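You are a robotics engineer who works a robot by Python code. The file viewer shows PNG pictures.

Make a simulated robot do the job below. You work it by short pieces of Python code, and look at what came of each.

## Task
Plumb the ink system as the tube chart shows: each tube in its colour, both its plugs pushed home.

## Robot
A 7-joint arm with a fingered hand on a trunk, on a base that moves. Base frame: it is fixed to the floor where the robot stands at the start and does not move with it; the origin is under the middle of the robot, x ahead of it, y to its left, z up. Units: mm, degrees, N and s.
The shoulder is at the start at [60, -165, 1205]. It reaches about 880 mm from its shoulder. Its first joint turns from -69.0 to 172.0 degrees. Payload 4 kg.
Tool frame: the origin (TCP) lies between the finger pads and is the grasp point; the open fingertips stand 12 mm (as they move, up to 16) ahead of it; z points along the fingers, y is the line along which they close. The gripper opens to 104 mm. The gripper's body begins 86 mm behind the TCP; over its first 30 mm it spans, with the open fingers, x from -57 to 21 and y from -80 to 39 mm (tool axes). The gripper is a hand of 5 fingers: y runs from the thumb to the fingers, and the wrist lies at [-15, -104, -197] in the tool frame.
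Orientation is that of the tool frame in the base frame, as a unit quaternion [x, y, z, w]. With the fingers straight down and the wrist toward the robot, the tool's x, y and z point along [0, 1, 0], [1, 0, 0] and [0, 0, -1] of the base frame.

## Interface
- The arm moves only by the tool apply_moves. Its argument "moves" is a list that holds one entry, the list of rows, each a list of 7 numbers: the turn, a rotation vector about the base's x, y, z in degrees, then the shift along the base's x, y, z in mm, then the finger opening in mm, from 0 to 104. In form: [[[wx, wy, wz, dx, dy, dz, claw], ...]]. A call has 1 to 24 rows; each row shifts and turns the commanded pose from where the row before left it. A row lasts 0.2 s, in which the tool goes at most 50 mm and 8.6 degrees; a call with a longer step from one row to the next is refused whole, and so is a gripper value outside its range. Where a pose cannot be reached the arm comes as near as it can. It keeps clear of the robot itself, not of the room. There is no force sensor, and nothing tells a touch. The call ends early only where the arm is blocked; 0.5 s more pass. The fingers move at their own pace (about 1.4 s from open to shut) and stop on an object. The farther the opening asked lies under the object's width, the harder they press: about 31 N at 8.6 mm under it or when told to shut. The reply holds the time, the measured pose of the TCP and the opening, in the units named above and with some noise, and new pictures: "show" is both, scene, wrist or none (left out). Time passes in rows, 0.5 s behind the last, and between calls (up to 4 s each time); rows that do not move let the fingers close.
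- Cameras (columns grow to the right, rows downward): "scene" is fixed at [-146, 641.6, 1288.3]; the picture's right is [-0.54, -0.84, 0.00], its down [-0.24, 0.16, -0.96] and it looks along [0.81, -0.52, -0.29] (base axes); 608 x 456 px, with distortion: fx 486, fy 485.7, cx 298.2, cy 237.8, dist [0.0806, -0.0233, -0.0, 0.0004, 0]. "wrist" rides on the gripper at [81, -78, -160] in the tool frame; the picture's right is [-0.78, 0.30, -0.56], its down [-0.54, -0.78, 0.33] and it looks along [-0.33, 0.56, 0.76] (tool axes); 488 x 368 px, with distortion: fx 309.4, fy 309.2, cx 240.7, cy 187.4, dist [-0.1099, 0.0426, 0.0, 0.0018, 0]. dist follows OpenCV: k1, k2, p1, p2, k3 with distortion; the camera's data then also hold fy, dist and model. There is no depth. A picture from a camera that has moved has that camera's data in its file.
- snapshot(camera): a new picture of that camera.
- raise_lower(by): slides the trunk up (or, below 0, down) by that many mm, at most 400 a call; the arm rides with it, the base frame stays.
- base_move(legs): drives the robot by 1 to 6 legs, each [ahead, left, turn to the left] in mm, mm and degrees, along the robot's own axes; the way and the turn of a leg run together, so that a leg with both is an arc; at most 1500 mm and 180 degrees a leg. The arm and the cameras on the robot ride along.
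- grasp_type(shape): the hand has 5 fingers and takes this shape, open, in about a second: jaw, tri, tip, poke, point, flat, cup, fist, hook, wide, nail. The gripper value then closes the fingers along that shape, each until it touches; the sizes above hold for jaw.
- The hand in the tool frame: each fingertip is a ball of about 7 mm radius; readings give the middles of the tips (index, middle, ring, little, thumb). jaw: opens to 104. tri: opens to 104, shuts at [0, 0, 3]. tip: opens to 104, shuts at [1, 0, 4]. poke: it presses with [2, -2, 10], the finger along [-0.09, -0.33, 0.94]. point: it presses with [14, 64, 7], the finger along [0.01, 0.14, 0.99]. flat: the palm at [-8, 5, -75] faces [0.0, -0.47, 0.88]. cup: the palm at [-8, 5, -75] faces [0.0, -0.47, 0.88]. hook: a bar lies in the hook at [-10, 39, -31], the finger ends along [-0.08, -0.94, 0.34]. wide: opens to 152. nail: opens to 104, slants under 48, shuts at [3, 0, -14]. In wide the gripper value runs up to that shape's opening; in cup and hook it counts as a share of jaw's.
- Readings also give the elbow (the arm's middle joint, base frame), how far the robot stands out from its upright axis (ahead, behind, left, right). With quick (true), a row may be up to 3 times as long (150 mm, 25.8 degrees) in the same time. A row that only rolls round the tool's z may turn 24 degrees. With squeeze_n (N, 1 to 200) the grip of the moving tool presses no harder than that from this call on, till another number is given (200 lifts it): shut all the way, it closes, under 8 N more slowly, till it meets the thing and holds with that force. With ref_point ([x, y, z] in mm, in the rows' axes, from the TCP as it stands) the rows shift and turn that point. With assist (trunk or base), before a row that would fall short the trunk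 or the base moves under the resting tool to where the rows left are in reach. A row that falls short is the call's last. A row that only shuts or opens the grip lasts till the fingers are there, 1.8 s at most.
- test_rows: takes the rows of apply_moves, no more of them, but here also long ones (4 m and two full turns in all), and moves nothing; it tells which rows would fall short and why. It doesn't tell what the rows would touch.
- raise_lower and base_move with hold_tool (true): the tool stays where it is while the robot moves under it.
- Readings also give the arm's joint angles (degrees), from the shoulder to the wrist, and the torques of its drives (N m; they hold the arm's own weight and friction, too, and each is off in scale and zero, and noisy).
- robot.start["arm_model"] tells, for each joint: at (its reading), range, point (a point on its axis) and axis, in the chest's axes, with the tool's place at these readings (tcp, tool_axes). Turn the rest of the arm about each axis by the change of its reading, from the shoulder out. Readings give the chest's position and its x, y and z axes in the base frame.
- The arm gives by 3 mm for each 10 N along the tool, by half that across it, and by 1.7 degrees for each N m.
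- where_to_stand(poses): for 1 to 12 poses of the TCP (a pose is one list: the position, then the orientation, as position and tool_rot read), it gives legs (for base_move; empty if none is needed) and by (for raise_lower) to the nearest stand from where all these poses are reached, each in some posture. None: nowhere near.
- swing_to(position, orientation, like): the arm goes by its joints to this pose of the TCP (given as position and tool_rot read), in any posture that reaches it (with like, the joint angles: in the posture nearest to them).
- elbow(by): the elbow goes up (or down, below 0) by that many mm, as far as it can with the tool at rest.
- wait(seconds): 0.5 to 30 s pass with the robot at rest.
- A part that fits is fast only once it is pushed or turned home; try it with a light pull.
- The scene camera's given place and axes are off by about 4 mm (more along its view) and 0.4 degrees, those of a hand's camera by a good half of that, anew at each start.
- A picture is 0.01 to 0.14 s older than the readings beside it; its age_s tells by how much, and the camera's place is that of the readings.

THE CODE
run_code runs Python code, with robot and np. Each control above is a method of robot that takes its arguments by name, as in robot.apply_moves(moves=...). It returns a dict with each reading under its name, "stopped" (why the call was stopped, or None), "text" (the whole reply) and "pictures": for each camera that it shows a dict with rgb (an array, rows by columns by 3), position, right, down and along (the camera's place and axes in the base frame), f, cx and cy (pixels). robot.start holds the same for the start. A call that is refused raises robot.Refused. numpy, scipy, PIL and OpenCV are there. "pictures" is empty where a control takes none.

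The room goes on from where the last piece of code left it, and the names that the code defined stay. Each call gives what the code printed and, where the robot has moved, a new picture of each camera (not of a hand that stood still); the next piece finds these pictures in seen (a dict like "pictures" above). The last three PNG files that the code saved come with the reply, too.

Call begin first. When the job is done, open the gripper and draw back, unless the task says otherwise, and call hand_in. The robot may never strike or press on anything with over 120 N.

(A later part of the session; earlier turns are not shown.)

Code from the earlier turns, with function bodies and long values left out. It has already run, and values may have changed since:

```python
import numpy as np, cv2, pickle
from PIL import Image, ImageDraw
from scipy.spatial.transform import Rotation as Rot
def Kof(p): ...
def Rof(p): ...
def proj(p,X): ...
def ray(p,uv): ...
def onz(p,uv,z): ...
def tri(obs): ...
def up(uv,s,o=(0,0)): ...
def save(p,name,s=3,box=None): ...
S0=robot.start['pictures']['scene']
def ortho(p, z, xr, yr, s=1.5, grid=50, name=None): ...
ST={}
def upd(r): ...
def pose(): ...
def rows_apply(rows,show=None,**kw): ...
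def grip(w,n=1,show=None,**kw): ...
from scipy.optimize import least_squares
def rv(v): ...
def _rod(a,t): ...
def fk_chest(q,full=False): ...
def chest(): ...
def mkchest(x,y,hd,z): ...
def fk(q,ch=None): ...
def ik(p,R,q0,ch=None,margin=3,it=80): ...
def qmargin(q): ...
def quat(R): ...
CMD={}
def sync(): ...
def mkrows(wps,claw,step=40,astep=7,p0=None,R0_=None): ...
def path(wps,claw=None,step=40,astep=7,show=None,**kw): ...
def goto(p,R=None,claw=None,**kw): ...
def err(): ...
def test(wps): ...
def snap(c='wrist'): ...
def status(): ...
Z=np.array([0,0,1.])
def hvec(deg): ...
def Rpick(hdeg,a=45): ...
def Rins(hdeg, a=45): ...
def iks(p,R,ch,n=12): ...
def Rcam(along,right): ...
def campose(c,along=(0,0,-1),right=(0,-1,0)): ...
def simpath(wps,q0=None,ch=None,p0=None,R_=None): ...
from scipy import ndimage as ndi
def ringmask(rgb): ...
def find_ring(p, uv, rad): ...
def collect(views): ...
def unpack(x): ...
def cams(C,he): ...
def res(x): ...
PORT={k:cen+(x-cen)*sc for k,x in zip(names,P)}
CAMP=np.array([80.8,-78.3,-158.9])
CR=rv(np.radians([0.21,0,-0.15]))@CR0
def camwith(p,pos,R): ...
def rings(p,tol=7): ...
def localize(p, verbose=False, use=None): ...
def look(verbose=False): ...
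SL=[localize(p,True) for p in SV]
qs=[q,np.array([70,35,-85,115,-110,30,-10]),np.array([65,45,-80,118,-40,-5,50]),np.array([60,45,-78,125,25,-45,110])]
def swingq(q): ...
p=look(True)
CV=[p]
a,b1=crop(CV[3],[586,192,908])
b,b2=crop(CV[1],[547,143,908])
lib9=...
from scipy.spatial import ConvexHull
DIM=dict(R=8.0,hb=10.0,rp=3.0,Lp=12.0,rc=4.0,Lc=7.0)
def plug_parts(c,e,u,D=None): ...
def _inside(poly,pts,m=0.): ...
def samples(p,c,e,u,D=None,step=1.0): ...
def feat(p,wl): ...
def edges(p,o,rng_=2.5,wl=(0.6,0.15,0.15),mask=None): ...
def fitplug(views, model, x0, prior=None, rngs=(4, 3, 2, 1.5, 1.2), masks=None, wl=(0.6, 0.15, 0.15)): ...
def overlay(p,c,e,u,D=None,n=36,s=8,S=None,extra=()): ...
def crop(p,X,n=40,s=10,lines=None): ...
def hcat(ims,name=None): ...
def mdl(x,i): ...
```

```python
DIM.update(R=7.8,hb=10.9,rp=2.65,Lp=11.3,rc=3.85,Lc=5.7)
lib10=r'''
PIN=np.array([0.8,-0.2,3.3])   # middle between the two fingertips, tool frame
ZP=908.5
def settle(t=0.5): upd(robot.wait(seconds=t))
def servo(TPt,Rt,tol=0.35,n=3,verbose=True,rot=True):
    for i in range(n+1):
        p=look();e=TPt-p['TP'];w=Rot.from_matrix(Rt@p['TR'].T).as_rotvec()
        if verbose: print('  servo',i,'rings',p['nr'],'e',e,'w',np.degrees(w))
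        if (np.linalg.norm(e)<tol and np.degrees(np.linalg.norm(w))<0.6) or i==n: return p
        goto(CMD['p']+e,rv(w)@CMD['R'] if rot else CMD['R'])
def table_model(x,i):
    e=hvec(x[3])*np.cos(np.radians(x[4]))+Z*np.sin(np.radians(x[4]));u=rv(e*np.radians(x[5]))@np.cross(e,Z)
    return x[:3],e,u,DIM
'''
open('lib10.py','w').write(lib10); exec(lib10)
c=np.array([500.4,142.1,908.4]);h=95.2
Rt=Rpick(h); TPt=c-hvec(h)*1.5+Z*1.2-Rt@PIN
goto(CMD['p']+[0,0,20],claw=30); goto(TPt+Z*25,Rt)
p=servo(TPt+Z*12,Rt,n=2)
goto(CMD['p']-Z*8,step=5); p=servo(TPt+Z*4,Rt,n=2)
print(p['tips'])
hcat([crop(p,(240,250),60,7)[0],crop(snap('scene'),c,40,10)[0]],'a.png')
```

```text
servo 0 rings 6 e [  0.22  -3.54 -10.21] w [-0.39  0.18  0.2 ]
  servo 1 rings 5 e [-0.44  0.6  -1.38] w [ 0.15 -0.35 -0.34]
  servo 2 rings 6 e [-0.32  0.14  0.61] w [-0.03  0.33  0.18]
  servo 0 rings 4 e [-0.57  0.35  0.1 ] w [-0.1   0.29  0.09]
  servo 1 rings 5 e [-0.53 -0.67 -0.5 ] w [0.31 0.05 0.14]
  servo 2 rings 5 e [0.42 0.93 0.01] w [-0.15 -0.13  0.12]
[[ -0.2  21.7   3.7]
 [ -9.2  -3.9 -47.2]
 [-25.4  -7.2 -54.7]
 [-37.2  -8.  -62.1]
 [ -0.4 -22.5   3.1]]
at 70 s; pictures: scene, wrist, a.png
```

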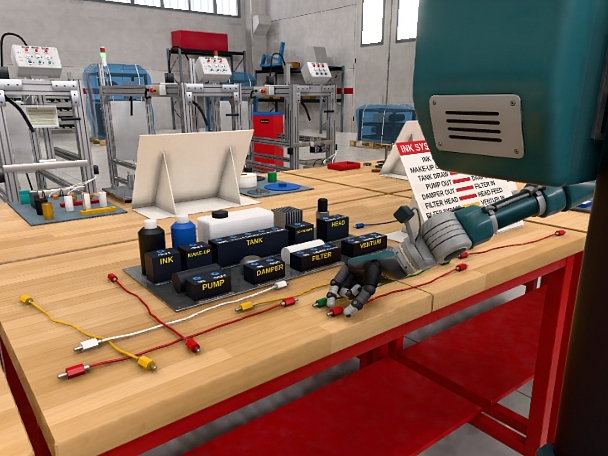

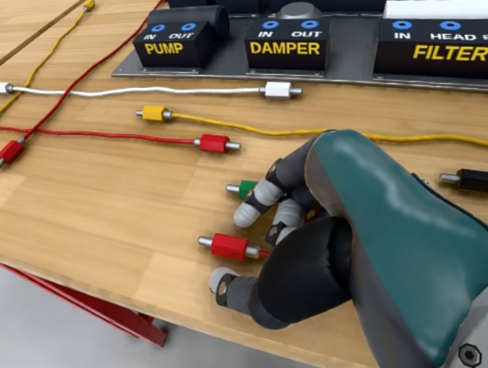

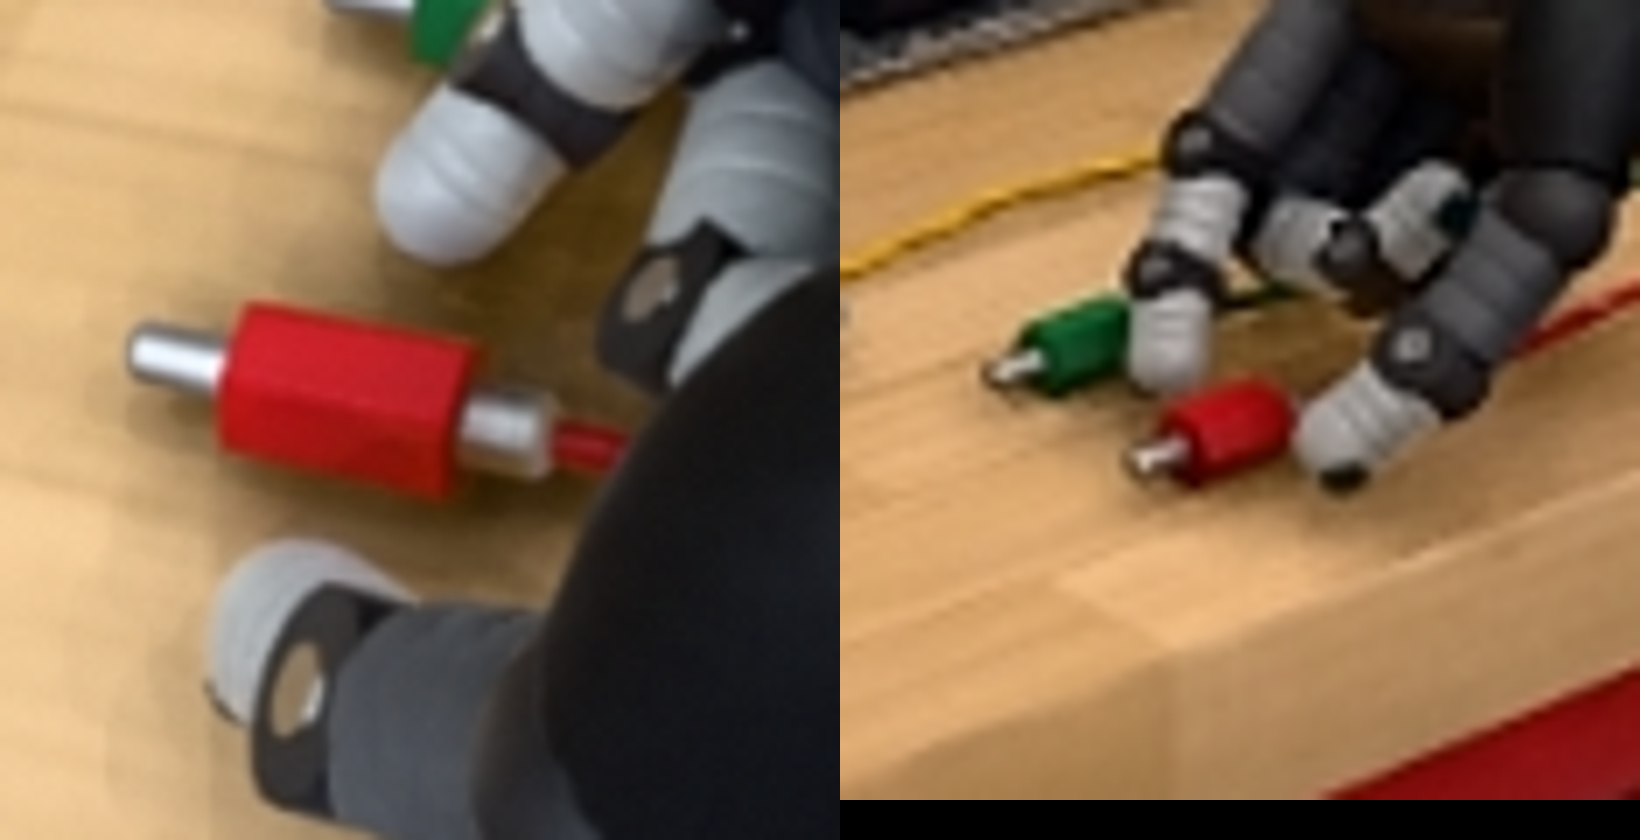

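```python
goto(CMD['p']+(TPt-p['TP']),step=5); settle(); p0=look(True); print('e',TPt-p0['TP'],p0['tips'][[0,4]])
r=rows_apply([[0]*6+[w] for w in (24,19,15,12,8,4,0,0)]); p1=look(True); print(r['opening'],p1['tips'][[0,4]],'e',TPt-p1['TP'])
goto(CMD['p']+Z*30,step=8); p2=look(True); print(ST['opening'],p2['tips'][[0,4]])
hcat([crop(q,(235,250),40,7)[0] for q in (p0,p1,p2)],'a.png')
crop(snap('scene'),c+Z*20,40,10)[0].save('b.png')
```

```text
rings ['p_out', 'd_in', 'd_out', 'f_in', 'f_head'] corr [ 0.83  1.53 -0.03  0.03  0.02  0.12] res 0.04
e [-0.26  0.12 -0.46] [[ -0.2  21.7   3.7]
 [ -0.4 -22.5   3.1]]
rings ['p_in', 'd_in', 'f_in', 'f_head'] corr [ 1.06  0.47  0.5   0.02 -0.05  0.08] res 0.04
9.3 [[ 1.1  8.2  2.3]
 [ 2.2 -4.7 -0.2]] e [ 0.01 -0.64 -1.33]
rings ['p_in', 'p_out', 'd_in', 'd_out', 'f_in', 'f_head'] corr [1.64 1.69 0.03 0.09 0.   0.05] res 0.08
8.2 [[ 3.6  8.3  3.6]
 [ 1.5 -4.9  0.9]]
at 76 s; pictures: scene, wrist, a.png, b.png
```

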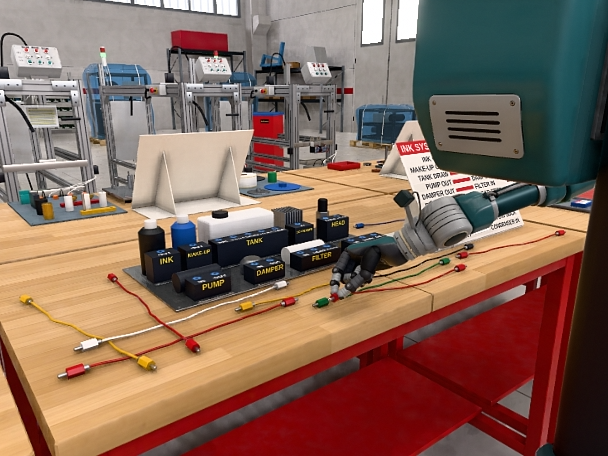

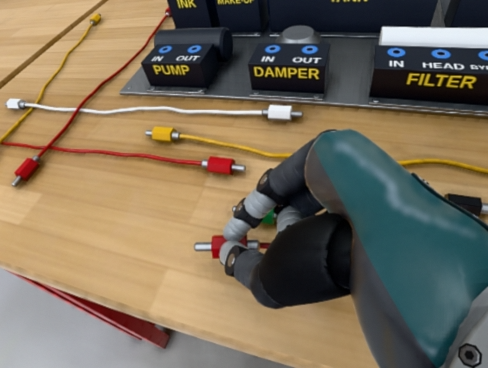

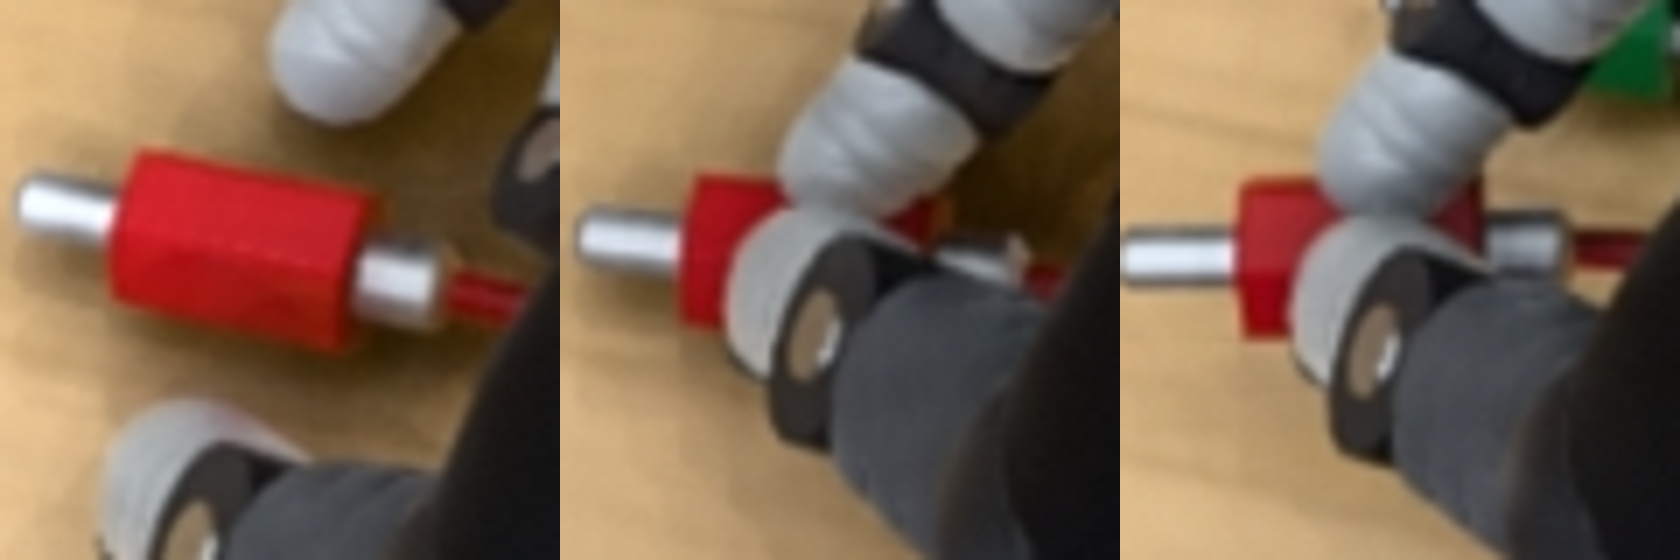

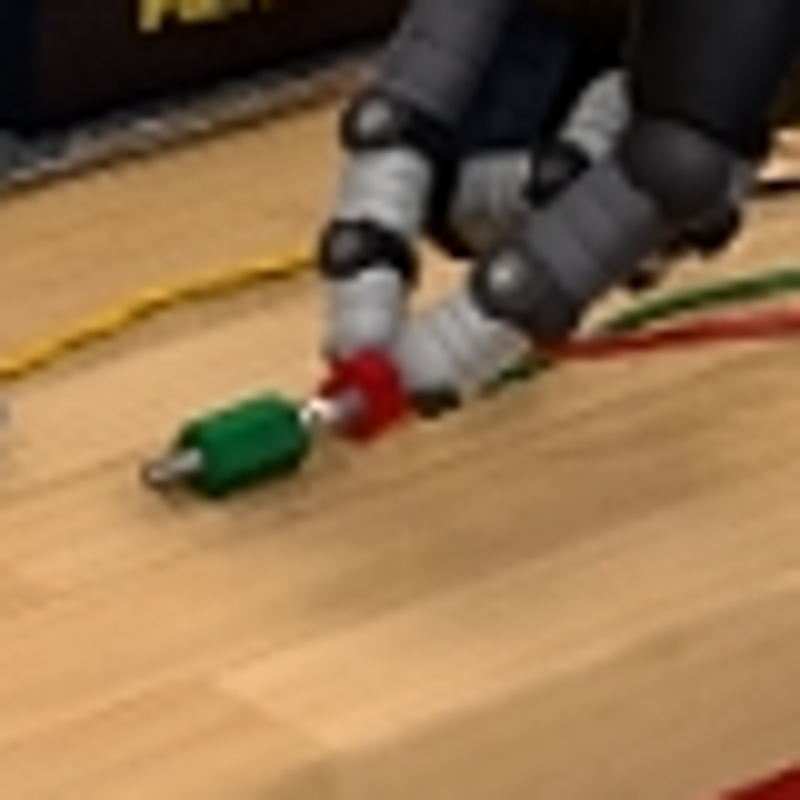

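```python
s=snap('scene'); p=look(True)
def toolcam(p): return camwith(p,CAMP,CR)
def tipcircles(p,tips,r=7):
    L=[]
    for t in tips:
        v=t-p['position'];v/=np.linalg.norm(v);a=np.cross(v,[0,0,1.]);a/=np.linalg.norm(a);b=np.cross(v,a);th=np.linspace(0,2*np.pi,30)
        L.append((proj(p,t+r*(np.outer(np.cos(th),a)+np.outer(np.sin(th),b))),(255,255,0)))
    return L
ims=[]
for q in (p0,p1,p):
    t=toolcam(q); ims.append(crop(t,(232,250),45,6,tipcircles(t,q['tips'][[0,4]]))[0])
hcat(ims,'a.png')
tw=p['TP']+p['tips']@p['TR'].T
crop(s,c+Z*30,25,20,tipcircles(s,tw[[0,4]]))[0].save('b.png')
print(p['tips'],ST['opening'])
print('plug in tool at p0',p0['TR'].T@(c-p0['TP']),p0['TR'].T@hvec(h))
```

```text
rings ['p_out', 'd_in', 'd_out', 'f_in', 'f_head'] corr [1.66 1.75 0.02 0.09 0.   0.04] res 0.08
[[  3.6   8.3   3.6]
 [ -8.   -2.  -58.9]
 [-24.6  -3.  -65.7]
 [-36.6  -6.2 -71.2]
 [  1.5  -4.9   0.9]] 8.2
plug in tool at p0 [ 0.77 -0.44  5.64] [ 0.71 -0.    0.71]
at 76 s; pictures: a.png, b.png
```

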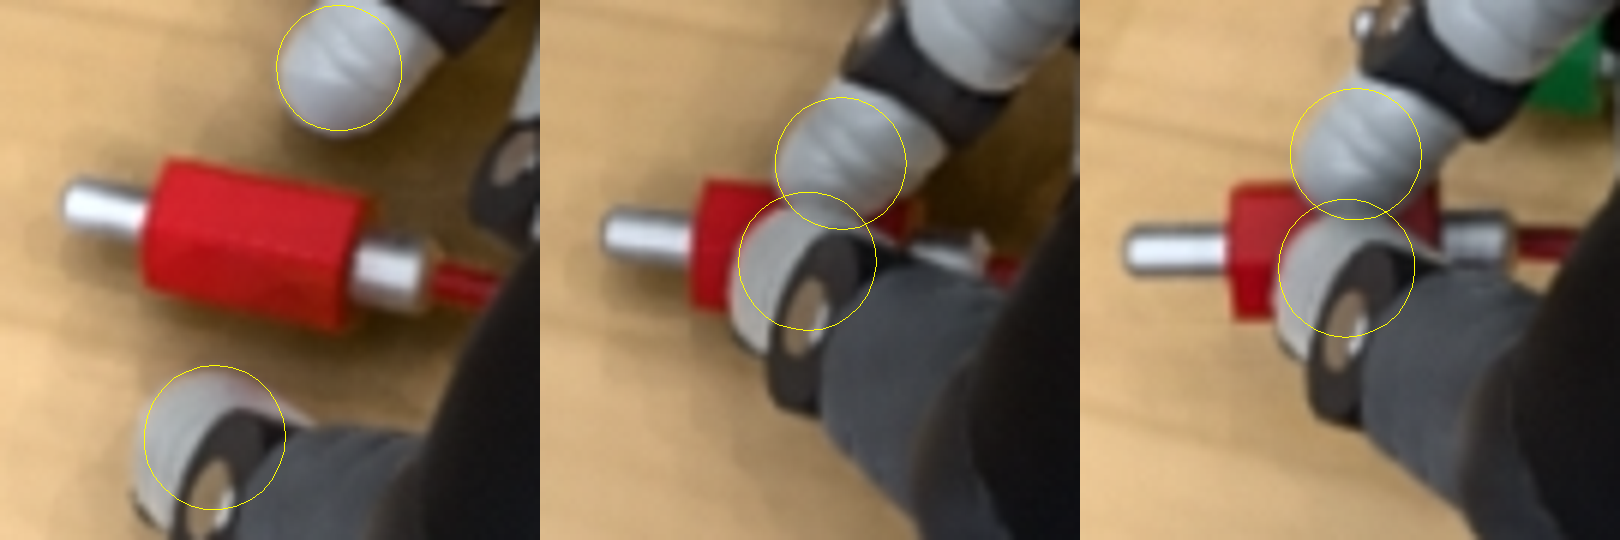

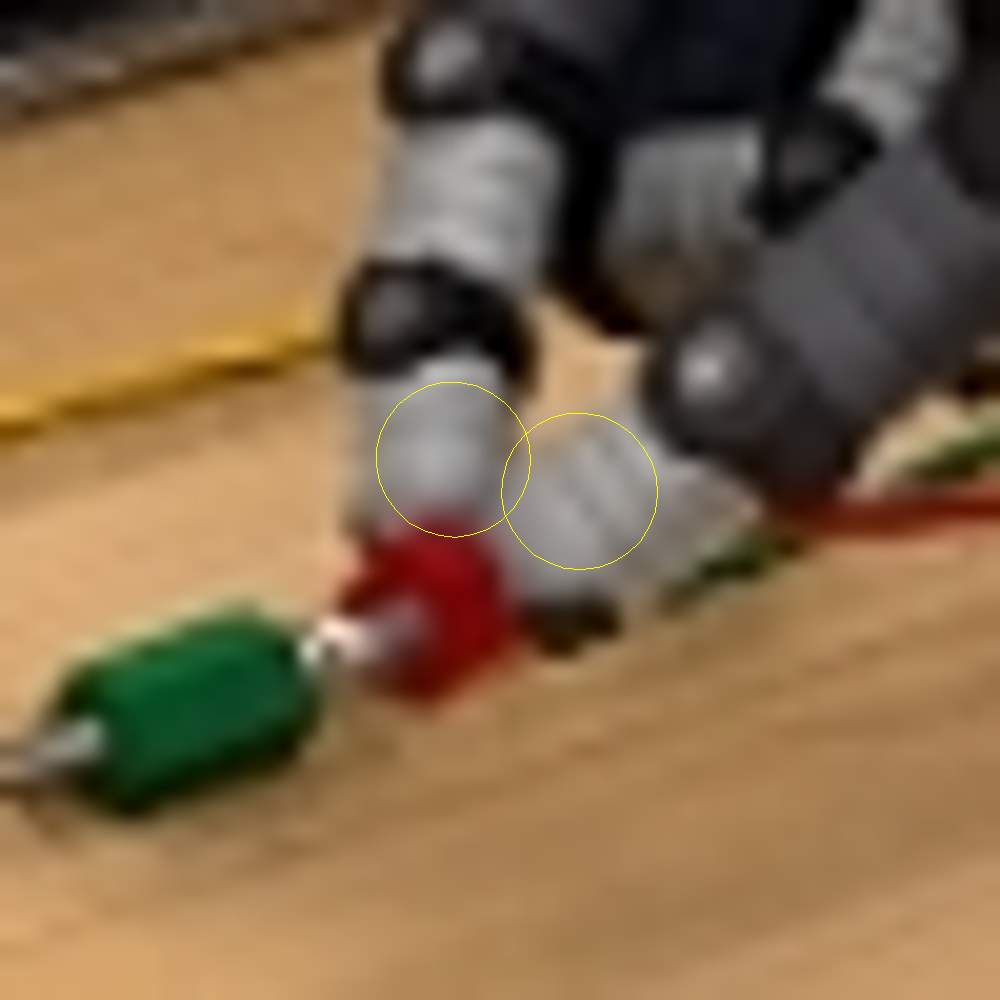

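```python
# calibrate scene camera on rings and known plugs
def blob(p,uv,rad=5):
    B=ringmask(p['rgb']);u0,v0=int(round(uv[0])),int(round(uv[1]));sub=np.clip(B[v0-3:v0+4,u0-rad:u0+rad+1]-35,0,None)
    yy,xx=np.mgrid[v0-3:v0+4,u0-rad:u0+rad+1];return np.array([(sub*xx).sum(),(sub*yy).sum()])/sub.sum()
ks=[k for k in PORT if k not in('mu_out','h_gut')]
X=np.array([PORT[k] for k in ks]);U=proj(S0,X)
for it in range(3): U=np.array([blob(S0,u) for u in U])
def mkS(x): return camwith(S0,S0['position']+x[:3],Rof(S0)@rv(np.radians(x[3:])).T)
def mdlS(x,i): return table_model(PL[i],0)
sS=least_squares(lambda x:np.r_[((proj(mkS(x),X)-U)/0.15).ravel(),x[:3]/4,x[3:]/0.4],np.zeros(6),loss='soft_l1')
print(sS.x,np.abs(proj(mkS(sS.x),X)-U).mean(0))
SC=mkS(sS.x)
def scene():
    s=snap('scene');return camwith(s,SC['position'],Rof(SC))
s=scene()
cg=np.array([546.14,142.59,908.45]);o,polys=samples(s,cg,hvec(95.5),hvec(5.5))
crop(s,c+Z*30,25,20,tipcircles(s,tw[[0,4]])+[(np.vstack([q,q[:1]]),(0,255,255)) for q in polys])[0].save('b.png')
goto(CMD['p']-Z*27,step=8)
ims=[]
for w in (6,9,11,13):
    grip(w,4);q=look();print(w,ST['opening'],q['tips'][[0,4]].ravel(),np.linalg.norm(q['tips'][0]-q['tips'][4]));ims.append(crop(q,(232,250),35,6)[0])
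hcat(ims,'a.png')
```

```text
[-2.72  2.97 -0.43 -0.03 -0.52 -0.39] [0.11 0.07]
6 8.0 [ 1.   8.2  3.2  1.8 -6.3  2.4] 14.544070956922617
9 9.2 [ 1.1  9.3  2.3  1.8 -8.4  2.4] 17.714118662806797
11 12.1 [ 1.2  9.8  2.3  1.8 -8.4  2.4] 18.21016199818113
13 14.3 [  0.7  12.8   4.1   0.7 -13.7   3.7] 26.503018695990086
at 82 s; pictures: scene, wrist, b.png, a.png
```

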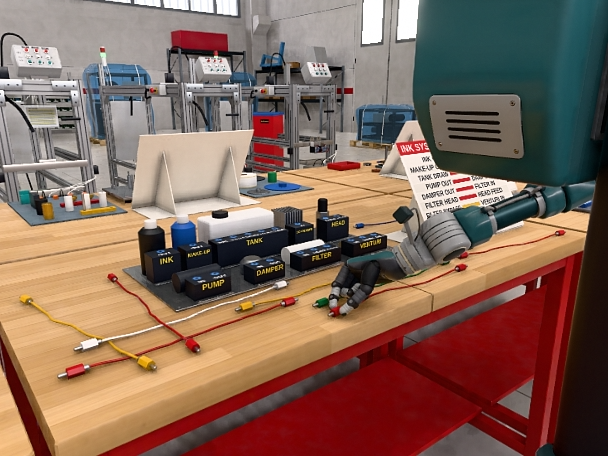

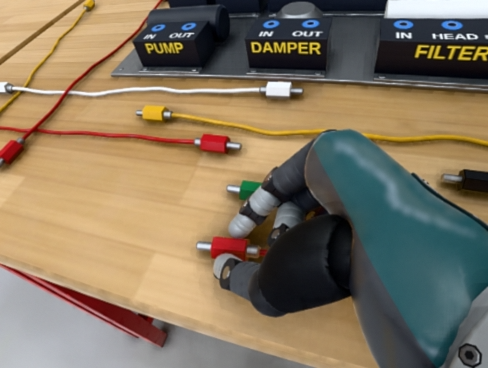

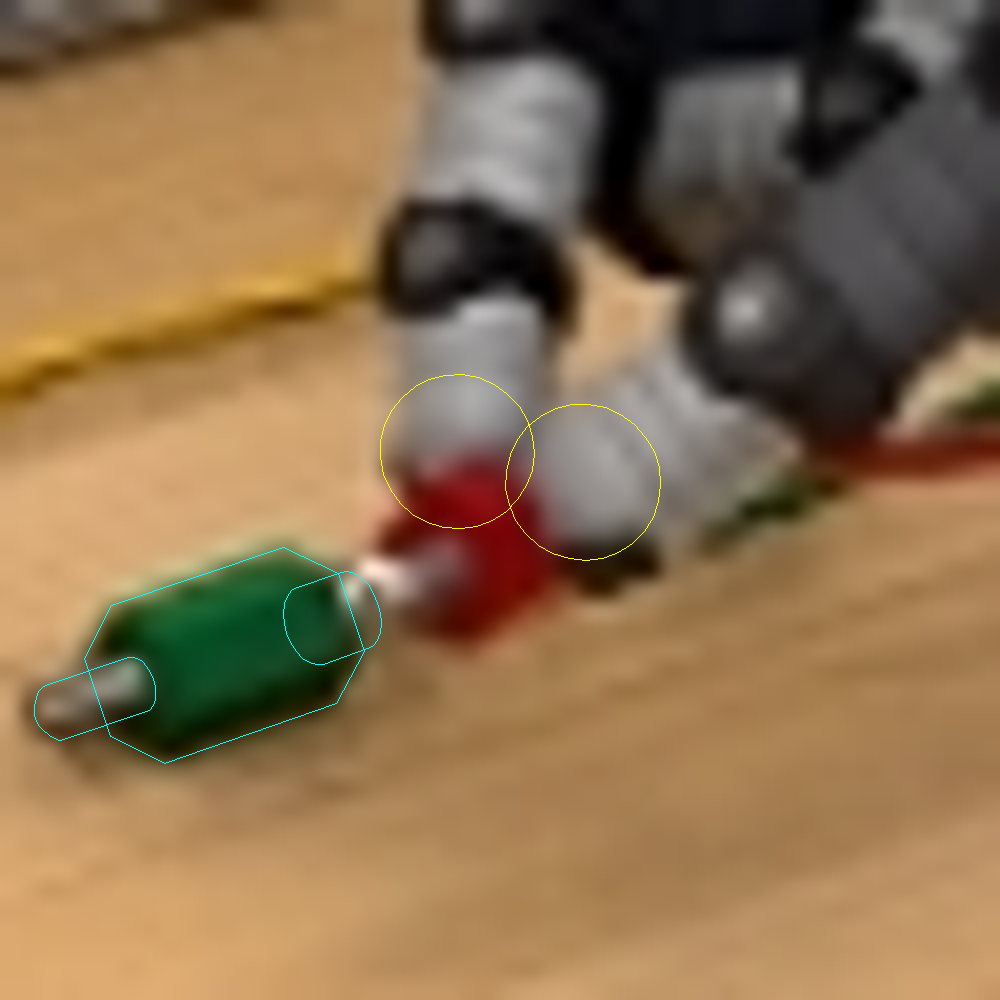

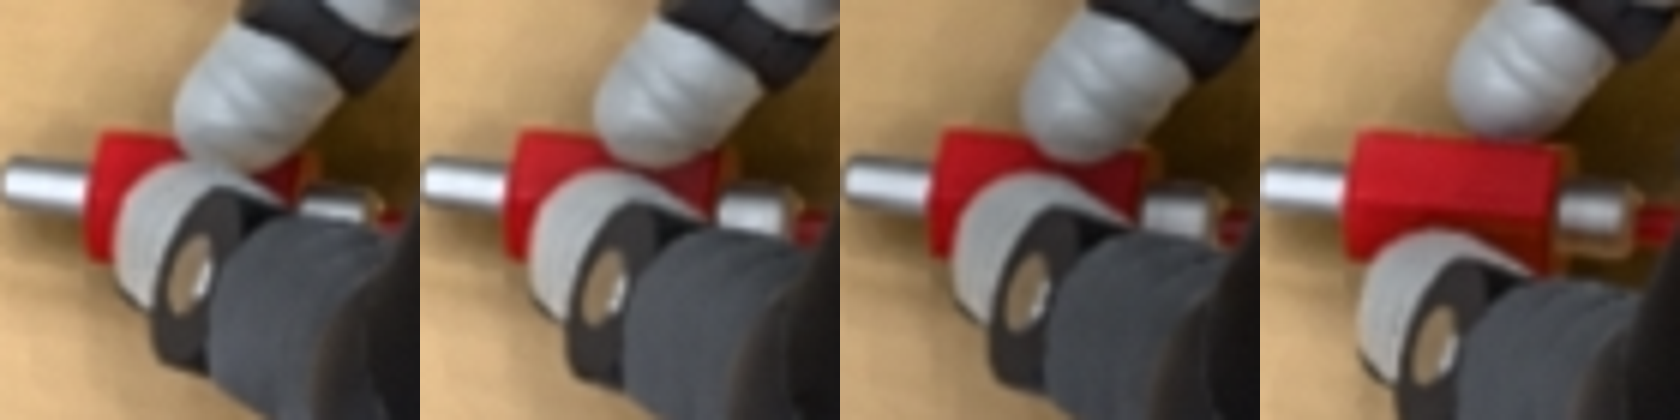

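```python
lib11=r'''
def tablefit(views,c,h,rngs=(4,3,2,1.5,1.2),zsd=0.3,masks=None,wl=(0.6,0.15,0.15),roll=0):
    pr=lambda x: np.array([(x[2]-ZP)/zsd*3,x[4]/0.3,(x[5]-roll)/1.5])
    x,info=fitplug(views,table_model,[c[0],c[1],ZP,h,0,roll],pr,rngs,masks,wl)
    return x,info
def tipinfo(q):
    t=q['tips'];return 'open %.1f idx %s thb %s dist %.1f'%(ST['opening'],t[0],t[4],np.linalg.norm(t[0]-t[4]))
'''
open('lib11.py','w').write(lib11); exec(lib11)
grip(28,3); settle(); p=look(True)
x,info=tablefit([p],c+[-1,0,0],99); print(x,info['med']); ims=[overlay(p,*table_model(x,0),n=35,s=6,S=info['S'][0])]
c=x[:3].copy();c[2]=ZP;h=x[3];Rt=Rpick(h); TPt=c-hvec(h)*1.0+Z*0.0-Rt@PIN
p=servo(TPt+Z*2,Rt,n=1)
goto(CMD['p']+(TPt-p['TP']),step=5); settle(); p0=look(); print('e',TPt-p0['TP'],tipinfo(p0))
for w in (19,15,12,9):
    grip(w,4,squeeze_n=12);q=look();print(w,tipinfo(q),'e',TPt-q['TP']);ims.append(crop(q,(232,250),35,5)[0])
hcat(ims,'a.png')
```

```text
rings ['d_in', 'd_out', 'f_in', 'f_head'] corr [ 0.7   0.26  0.39 -0.02 -0.04  0.05] res 0.05
[499.03 142.22 908.5  103.05   2.44   0.07] 0.07181723979429759
  servo 0 rings 6 e [-1.41  0.43 -1.95] w [-0.11 -0.06  8.01]
  servo 1 rings 3 e [ 0.44  0.19 -0.54] w [-0.18 -0.03 -0.47]
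e [-0.03 -0.79 -0.64] open 30.2 idx [ 0.  21.2  4. ] thb [  1.7 -21.5   2.8] dist 42.8
19 open 19.1 idx [ 0.5 11.7  3.4] thb [  2.6 -11.3   1.1] dist 23.2 e [-0.08 -0.93 -0.49]
15 open 16.4 idx [ 0.5 11.7  3.4] thb [  1.7 -12.    2.3] dist 23.8 e [-0.03 -0.78 -1.12]
12 open 14.8 idx [ 0.7 10.8  2.3] thb [  0.9 -11.1   1.4] dist 21.9 e [ 0.25 -0.82 -1.12]
9 open 14.8 idx [ 0.7 10.8  2.3] thb [  0.9 -11.1   1.4] dist 21.9 e [ 0.04 -1.2  -1.14]
at 90 s; pictures: scene, wrist, a.png
```

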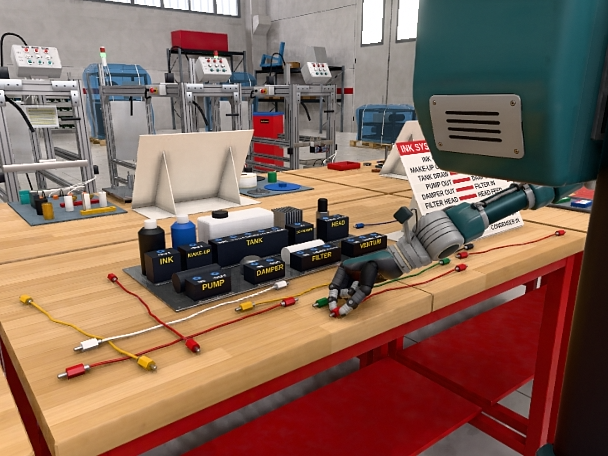

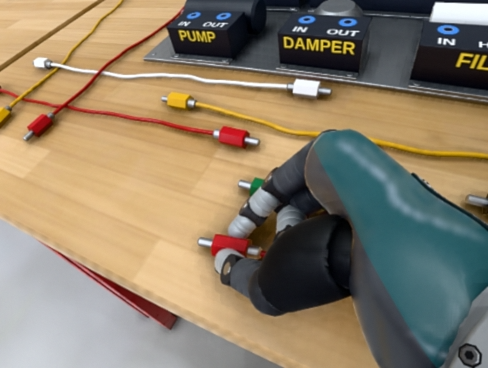

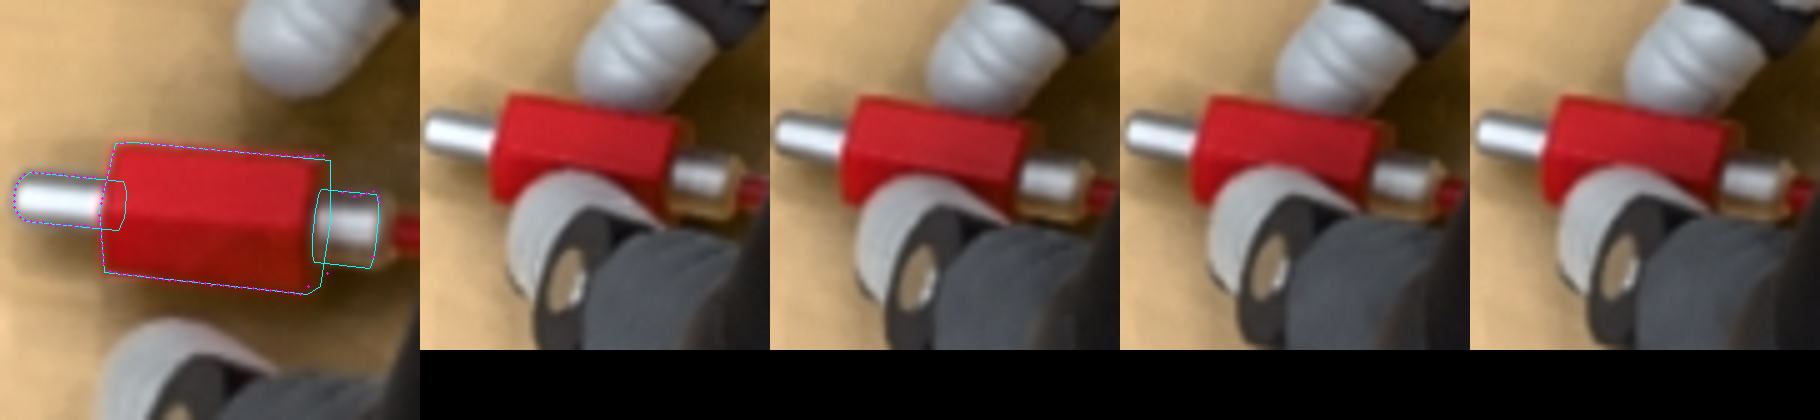

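```python
lib12=r'''
D45=np.array([1,0,1])/2**.5; U45=np.array([1,0,-1])/2**.5; YT=np.array([0,1.,0])
def hand_model_tool(x):
    # x: centre (tool), pitch about y, yaw toward y, roll
    e=rv(YT*np.radians(x[3]))@(D45*np.cos(np.radians(x[4]))+YT*np.sin(np.radians(x[4])))
    u=rv(e*np.radians(x[5]))@(YT-e*(e@YT))
    return np.array(x[:3]),e,u
def fingermask(p,grow=1.2):
    # pixels hidden by, or next to, thumb and index
    t=camwith(p,CAMP,CR);m=np.zeros(p['rgb'].shape[:2],'u1');ti,tt=p['tips'][0],p['tips'][4]
    for a,d,r0,r1 in((ti,np.array([0,.55,-.83]),7.3,8.5),(tt,np.array([0,-.72,-.7]),7.8,10.5)):
        for s in np.arange(0,30,2.):
            X=a+d*s;uv=proj(t,X)[0];rr=(r0+(r1-r0)*min(1,s/15))*p['f']/((X-CAMP)@CR[2])+grow
            cv2.circle(m,(int(uv[0]*16),int(uv[1]*16)),int(rr*16),1,-1,shift=4)
    m[:,268:]=1
    return m
def handfit(p,x0,s=None,ysd=0.5,wl=(0.6,0.15,0.15),rngs=(4,3,2,1.5,1.2),prior_x=None,name=None,extra=()):
    views=[p]+([s] if s is not None else [])
    mid=(p['tips'][0]+p['tips'][4])/2
    def model(x,i):
        c,e,u=hand_model_tool(x);return p['TP']+p['TR']@c,p['TR']@e,p['TR']@u,DIM
    def pr(x):
        c,e,u=hand_model_tool(x);t=(mid-c)@e;near=c+t*e
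        r=[(near[1]-mid[1])/ysd*3,(x[3]-x0[3])/3,(x[5]-x0[5])/10]
        return np.array(r)
    masks=[fingermask(p)]
    if s is not None:
        m=np.zeros(s['rgb'].shape[:2],'u1')
        for tp in p['tips'][[0,4]]:
            X=p['TP']+p['TR']@tp;uv=proj(s,X)[0];cv2.circle(m,(int(uv[0]*16),int(uv[1]*16)),int((7.5*s['f']/np.linalg.norm(X-s['position'])+.5)*16),1,-1,shift=4)
        masks.append(m)
    x,info=fitplug(views,model,x0,pr,rngs,masks,wl)
    c,e,u=hand_model_tool(x);tip=c+e*(DIM['hb']+DIM['Lp'])
    info['ims']=[overlay(p,*model(x,0),n=38,s=8,S=info['S'][0])]
    if s is not None: info['ims'].append(overlay(s,*model(x,1),n=19,s=16,S=info['S'][1]))
    info['tip']=tip;info['e']=e;info['c']=c
    t=(mid-c)@e;off=c+t*e-mid
    print('hand: c',c,'ang',x[3:],'tip',tip,'pinch at %.1f off'%t,off,'n',info['n'],'med %.2f'%info['med'],'sd',info['sd'])
    if name: hcat(info['ims']+list(extra),name)
    return x,info
'''
open('lib12.py','w').write(lib12); exec(lib12)
goto(CMD['p']+Z*30,step=8); settle(); p=look(); s=scene(); print(tipinfo(p))
xh,info=handfit(p,[0.8,0,4.5,0,0,25],None); 
xh2,info2=handfit(p,xh,s,name='a.png',extra=info['ims'])
```

```text
open 9.5 idx [ 1.  11.   3.8] thb [ -0.4 -13.    2.7] dist 24.1
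hand: c [ 2.31 -1.28  4.77] ang [-0.05 -6.37 23.6 ] tip [17.9  -3.74 20.38] pinch at -2.5 off [ 0.25 -0.   -0.25] n 7 med 0.07 sd [2.12 0.26 0.88 2.98 7.9  9.5 ]
hand: c [ 4.3  -1.21  0.43] ang [ -0.14 -14.04  24.4 ] tip [19.5  -6.59 15.69] pinch at -0.8 off [ 3.42 -0.   -3.41] n 7 med 0.07 sd [1.8  0.53 1.36 3.   5.67 7.96]
at 92 s; pictures: scene, wrist, a.png
```

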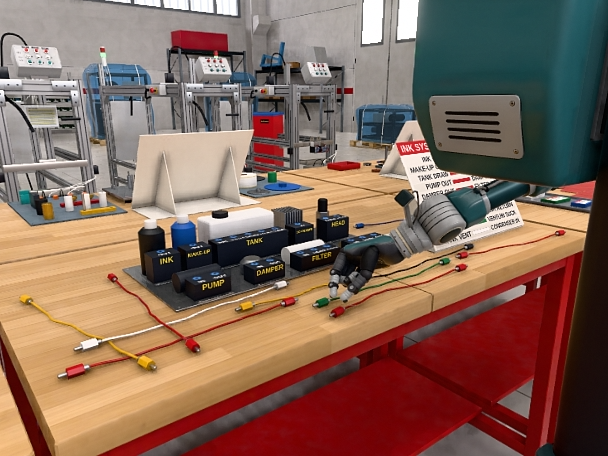

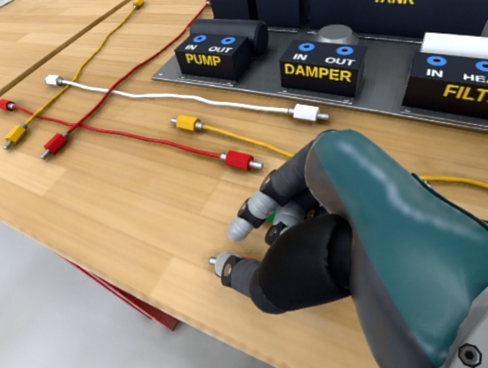

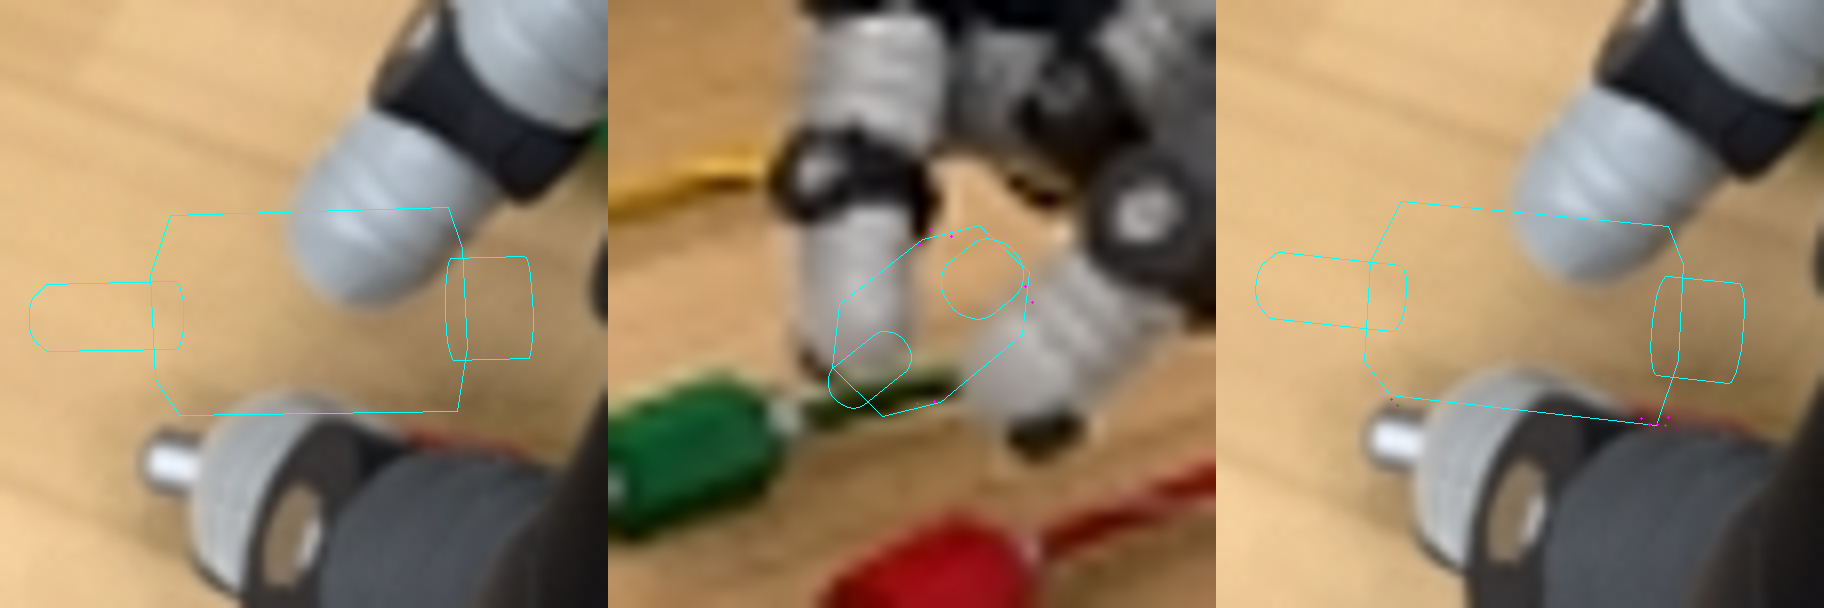

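```python
grip(30,3); goto(CMD['p']-Z*24,step=8); settle(); p=look(True)
x,info=tablefit([p],c,h); print(x,info['med'])
c=x[:3].copy();c[2]=ZP;h=x[3];Rt=Rpick(h); TPt=c-hvec(h)*1.0-Rt@PIN
p=servo(TPt+Z*3,Rt,n=1); base=CMD['p']+(TPt-p['TP'])
for dz in (1,0,-1,-2,-3,-4):
    goto(base+Z*dz); q=look(); tw=q['TP']+q['tips']@q['TR'].T
    print(dz,'TP-TPt',q['TP']-TPt,'tip z',tw[:,2],'torq',ST['joint torques'])
s=scene()
hcat([crop(q,(232,250),45,8)[0],crop(s,c,24,15,tipcircles(s,tw))[0]],'a.png')
```

```text
rings ['p_out', 'd_out', 'f_in'] corr [1.62 0.87 0.07 0.02 0.   0.05] res 0.04
[497.01 141.39 908.5  105.85   2.76   2.04] 0.09098097375894275
  servo 0 rings 3 e [-1.28 -1.56 -4.01] w [-0.09 -0.11  2.42]
  servo 1 rings 4 e [-0.12 -0.6   1.15] w [0.07 0.28 0.45]
1 TP-TPt [ 0.7  -0.96  1.07] tip z [908.71 938.56 932.79 928.58 910.27] torq [8.99, 6.4, 4.48, 4.44, -0.24, 0.2, -0.15]
0 TP-TPt [ 0.2  -1.08  1.14] tip z [908.78 938.57 932.78 928.54 909.  ] torq [8.1, 6.19, 3.66, 3.56, -0.23, 0.13, -0.23]
-1 TP-TPt [ 0.57 -1.21  0.89] tip z [908.53 938.28 932.47 928.22 909.12] torq [7.52, 6.23, 3.02, 2.56, -0.28, -0.37, -0.33]
-2 TP-TPt [ 1.21 -1.04  1.35] tip z [908.17 938.68 932.83 928.56 909.55] torq [5.61, 7.31, 2.71, 1.81, -0.41, -0.78, -0.37]
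-3 TP-TPt [ 0.32 -0.7   1.61] tip z [909.12 938.9  933.04 928.75 909.84] torq [5.91, 7.59, 1.52, 1.14, -0.29, -0.91, -0.53]
-4 TP-TPt [ 0.42 -0.83  1.48] tip z [909.03 938.71 932.83 928.53 910.52] torq [5.49, 6.81, 1.61, 0.18, -0.37, -1.25, -0.55]
at 100 s; pictures: scene, wrist, a.png
```

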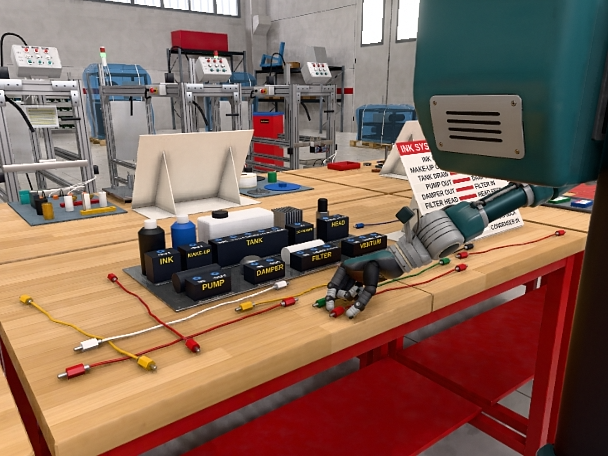

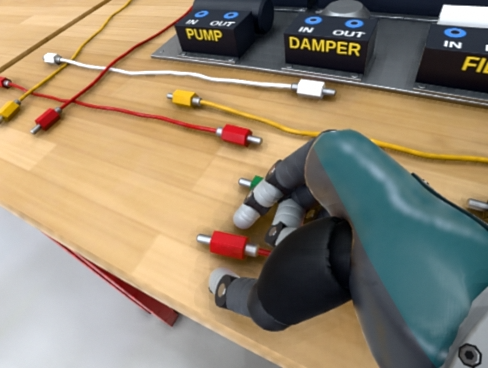

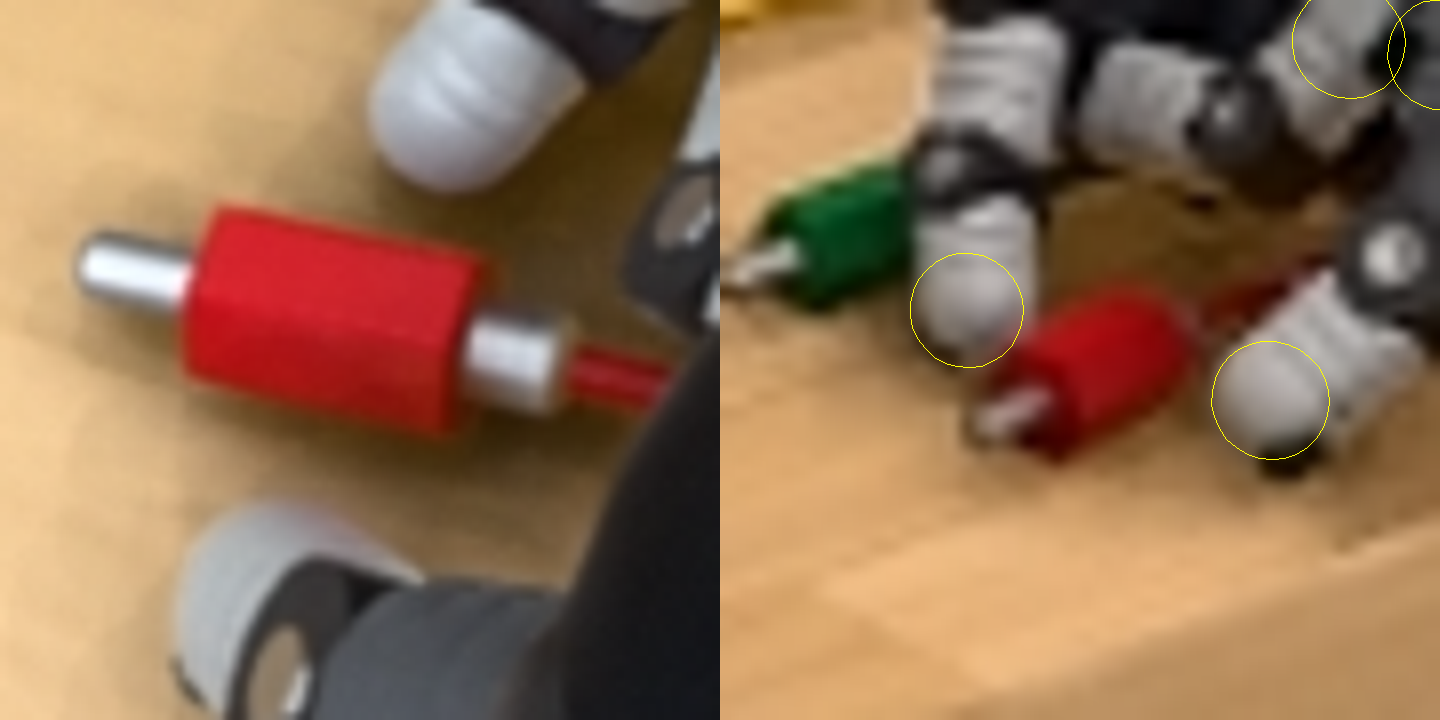

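```python
goto(base+Z*1.2); p0=look(); print('e',TPt-p0['TP'])
ims=[crop(p0,(232,250),36,6)[0]]
r=rows_apply([[0]*6+[w] for w in (22,16,10,4,0,0,0)],squeeze_n=20); p1=look(); print(tipinfo(p1),'e',TPt-p1['TP']); ims.append(crop(p1,(232,250),36,6)[0])
goto(CMD['p']+Z*15,step=4); p2=look(); print(tipinfo(p2)); ims.append(crop(p2,(232,250),36,6)[0])
s=scene(); ims.append(crop(s,c+Z*10,18,12,tipcircles(s,p2['TP']+p2['tips'][[0,4]]@p2['TR'].T))[0])
hcat(ims,'a.png')
```

```text
e [-0.81  0.29 -2.7 ]
open 11.8 idx [2.3 7.8 1.9] thb [ 0.6 -8.5  1. ] dist 16.4 e [-0.48  0.07 -3.76]
open 5.6 idx [2.2 4.6 3. ] thb [ 1.5 -5.7  2.3] dist 10.3
at 104 s; pictures: scene, wrist, a.png
```

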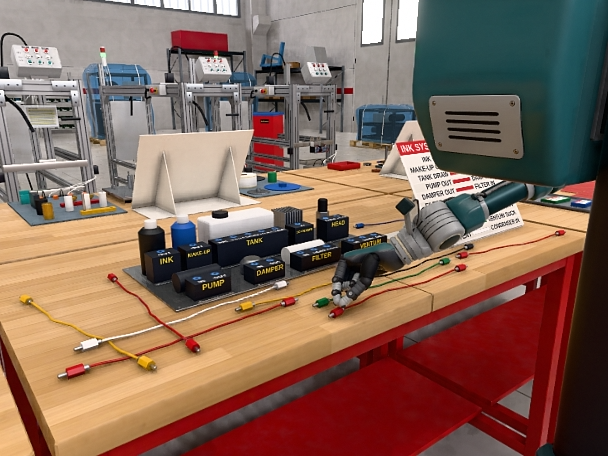

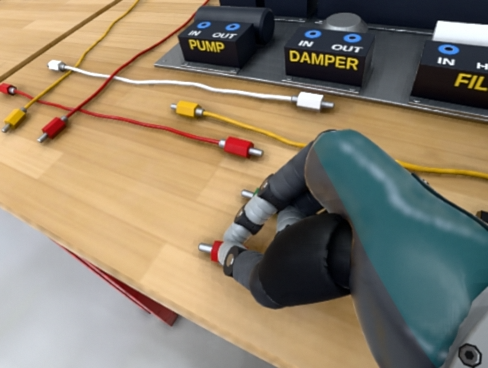

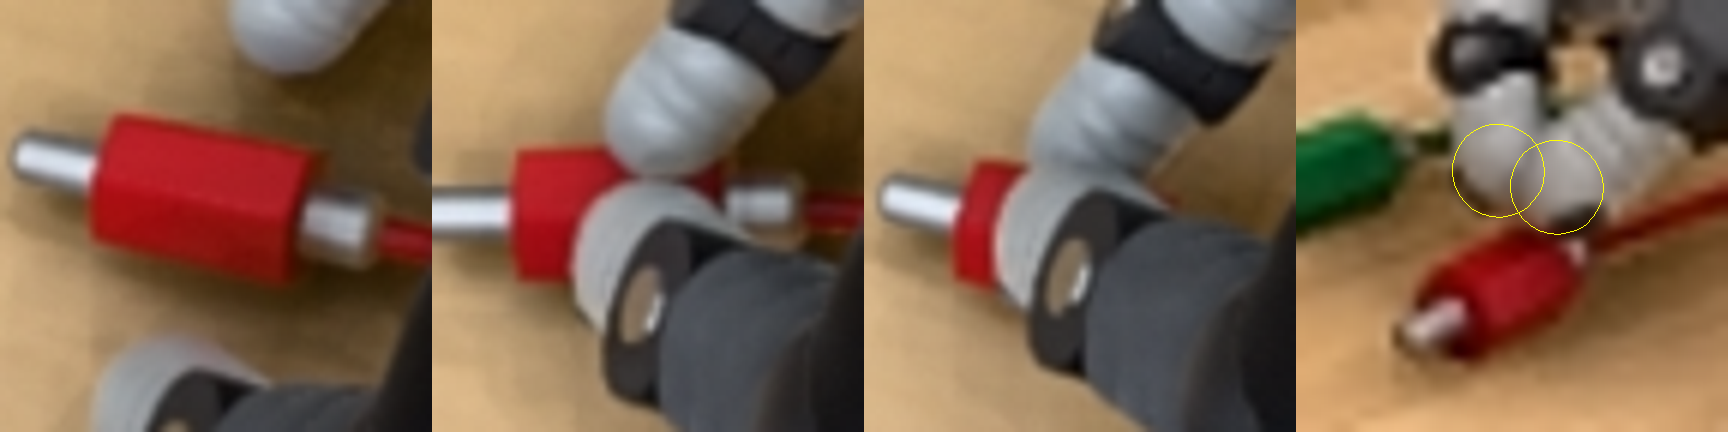

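```python
goto(CMD['p']+Z*35); r=upd(robot.grasp_type(shape='nail')); ST['claw']=104
rows_apply([[0]*6+[w] for w in (70,50,40,32,26,26,26)]); p=look(True); print(p['tips'],ST['opening'])
x,info=tablefit([p],c,h); print(x,info['med'],info['n'])
s=scene(); tw=p['TP']+p['tips']@p['TR'].T
t=toolcam(p)
hcat([crop(t,(250,245),55,7,tipcircles(t,p['tips']))[0],crop(s,tw[0]+[0,-30,10],40,10,tipcircles(s,tw))[0]],'a.png')
```

```text
rings ['p_in', 'p_out', 'd_in', 'd_out', 'f_in'] corr [ 0.55  1.06 -0.39  0.07  0.05  0.04] res 0.09
[[  3.2  20.3 -13.8]
 [ -9.2  -3.8 -47.3]
 [-25.   -7.5 -55.4]
 [-35.9  -7.7 -61.8]
 [  2.4 -20.7 -15.3]] 26.9
[496.63 144.64 908.5  104.59  -0.07  -0.2 ] 0.10102321518402575 67
at 110 s; pictures: scene, wrist, a.png
```

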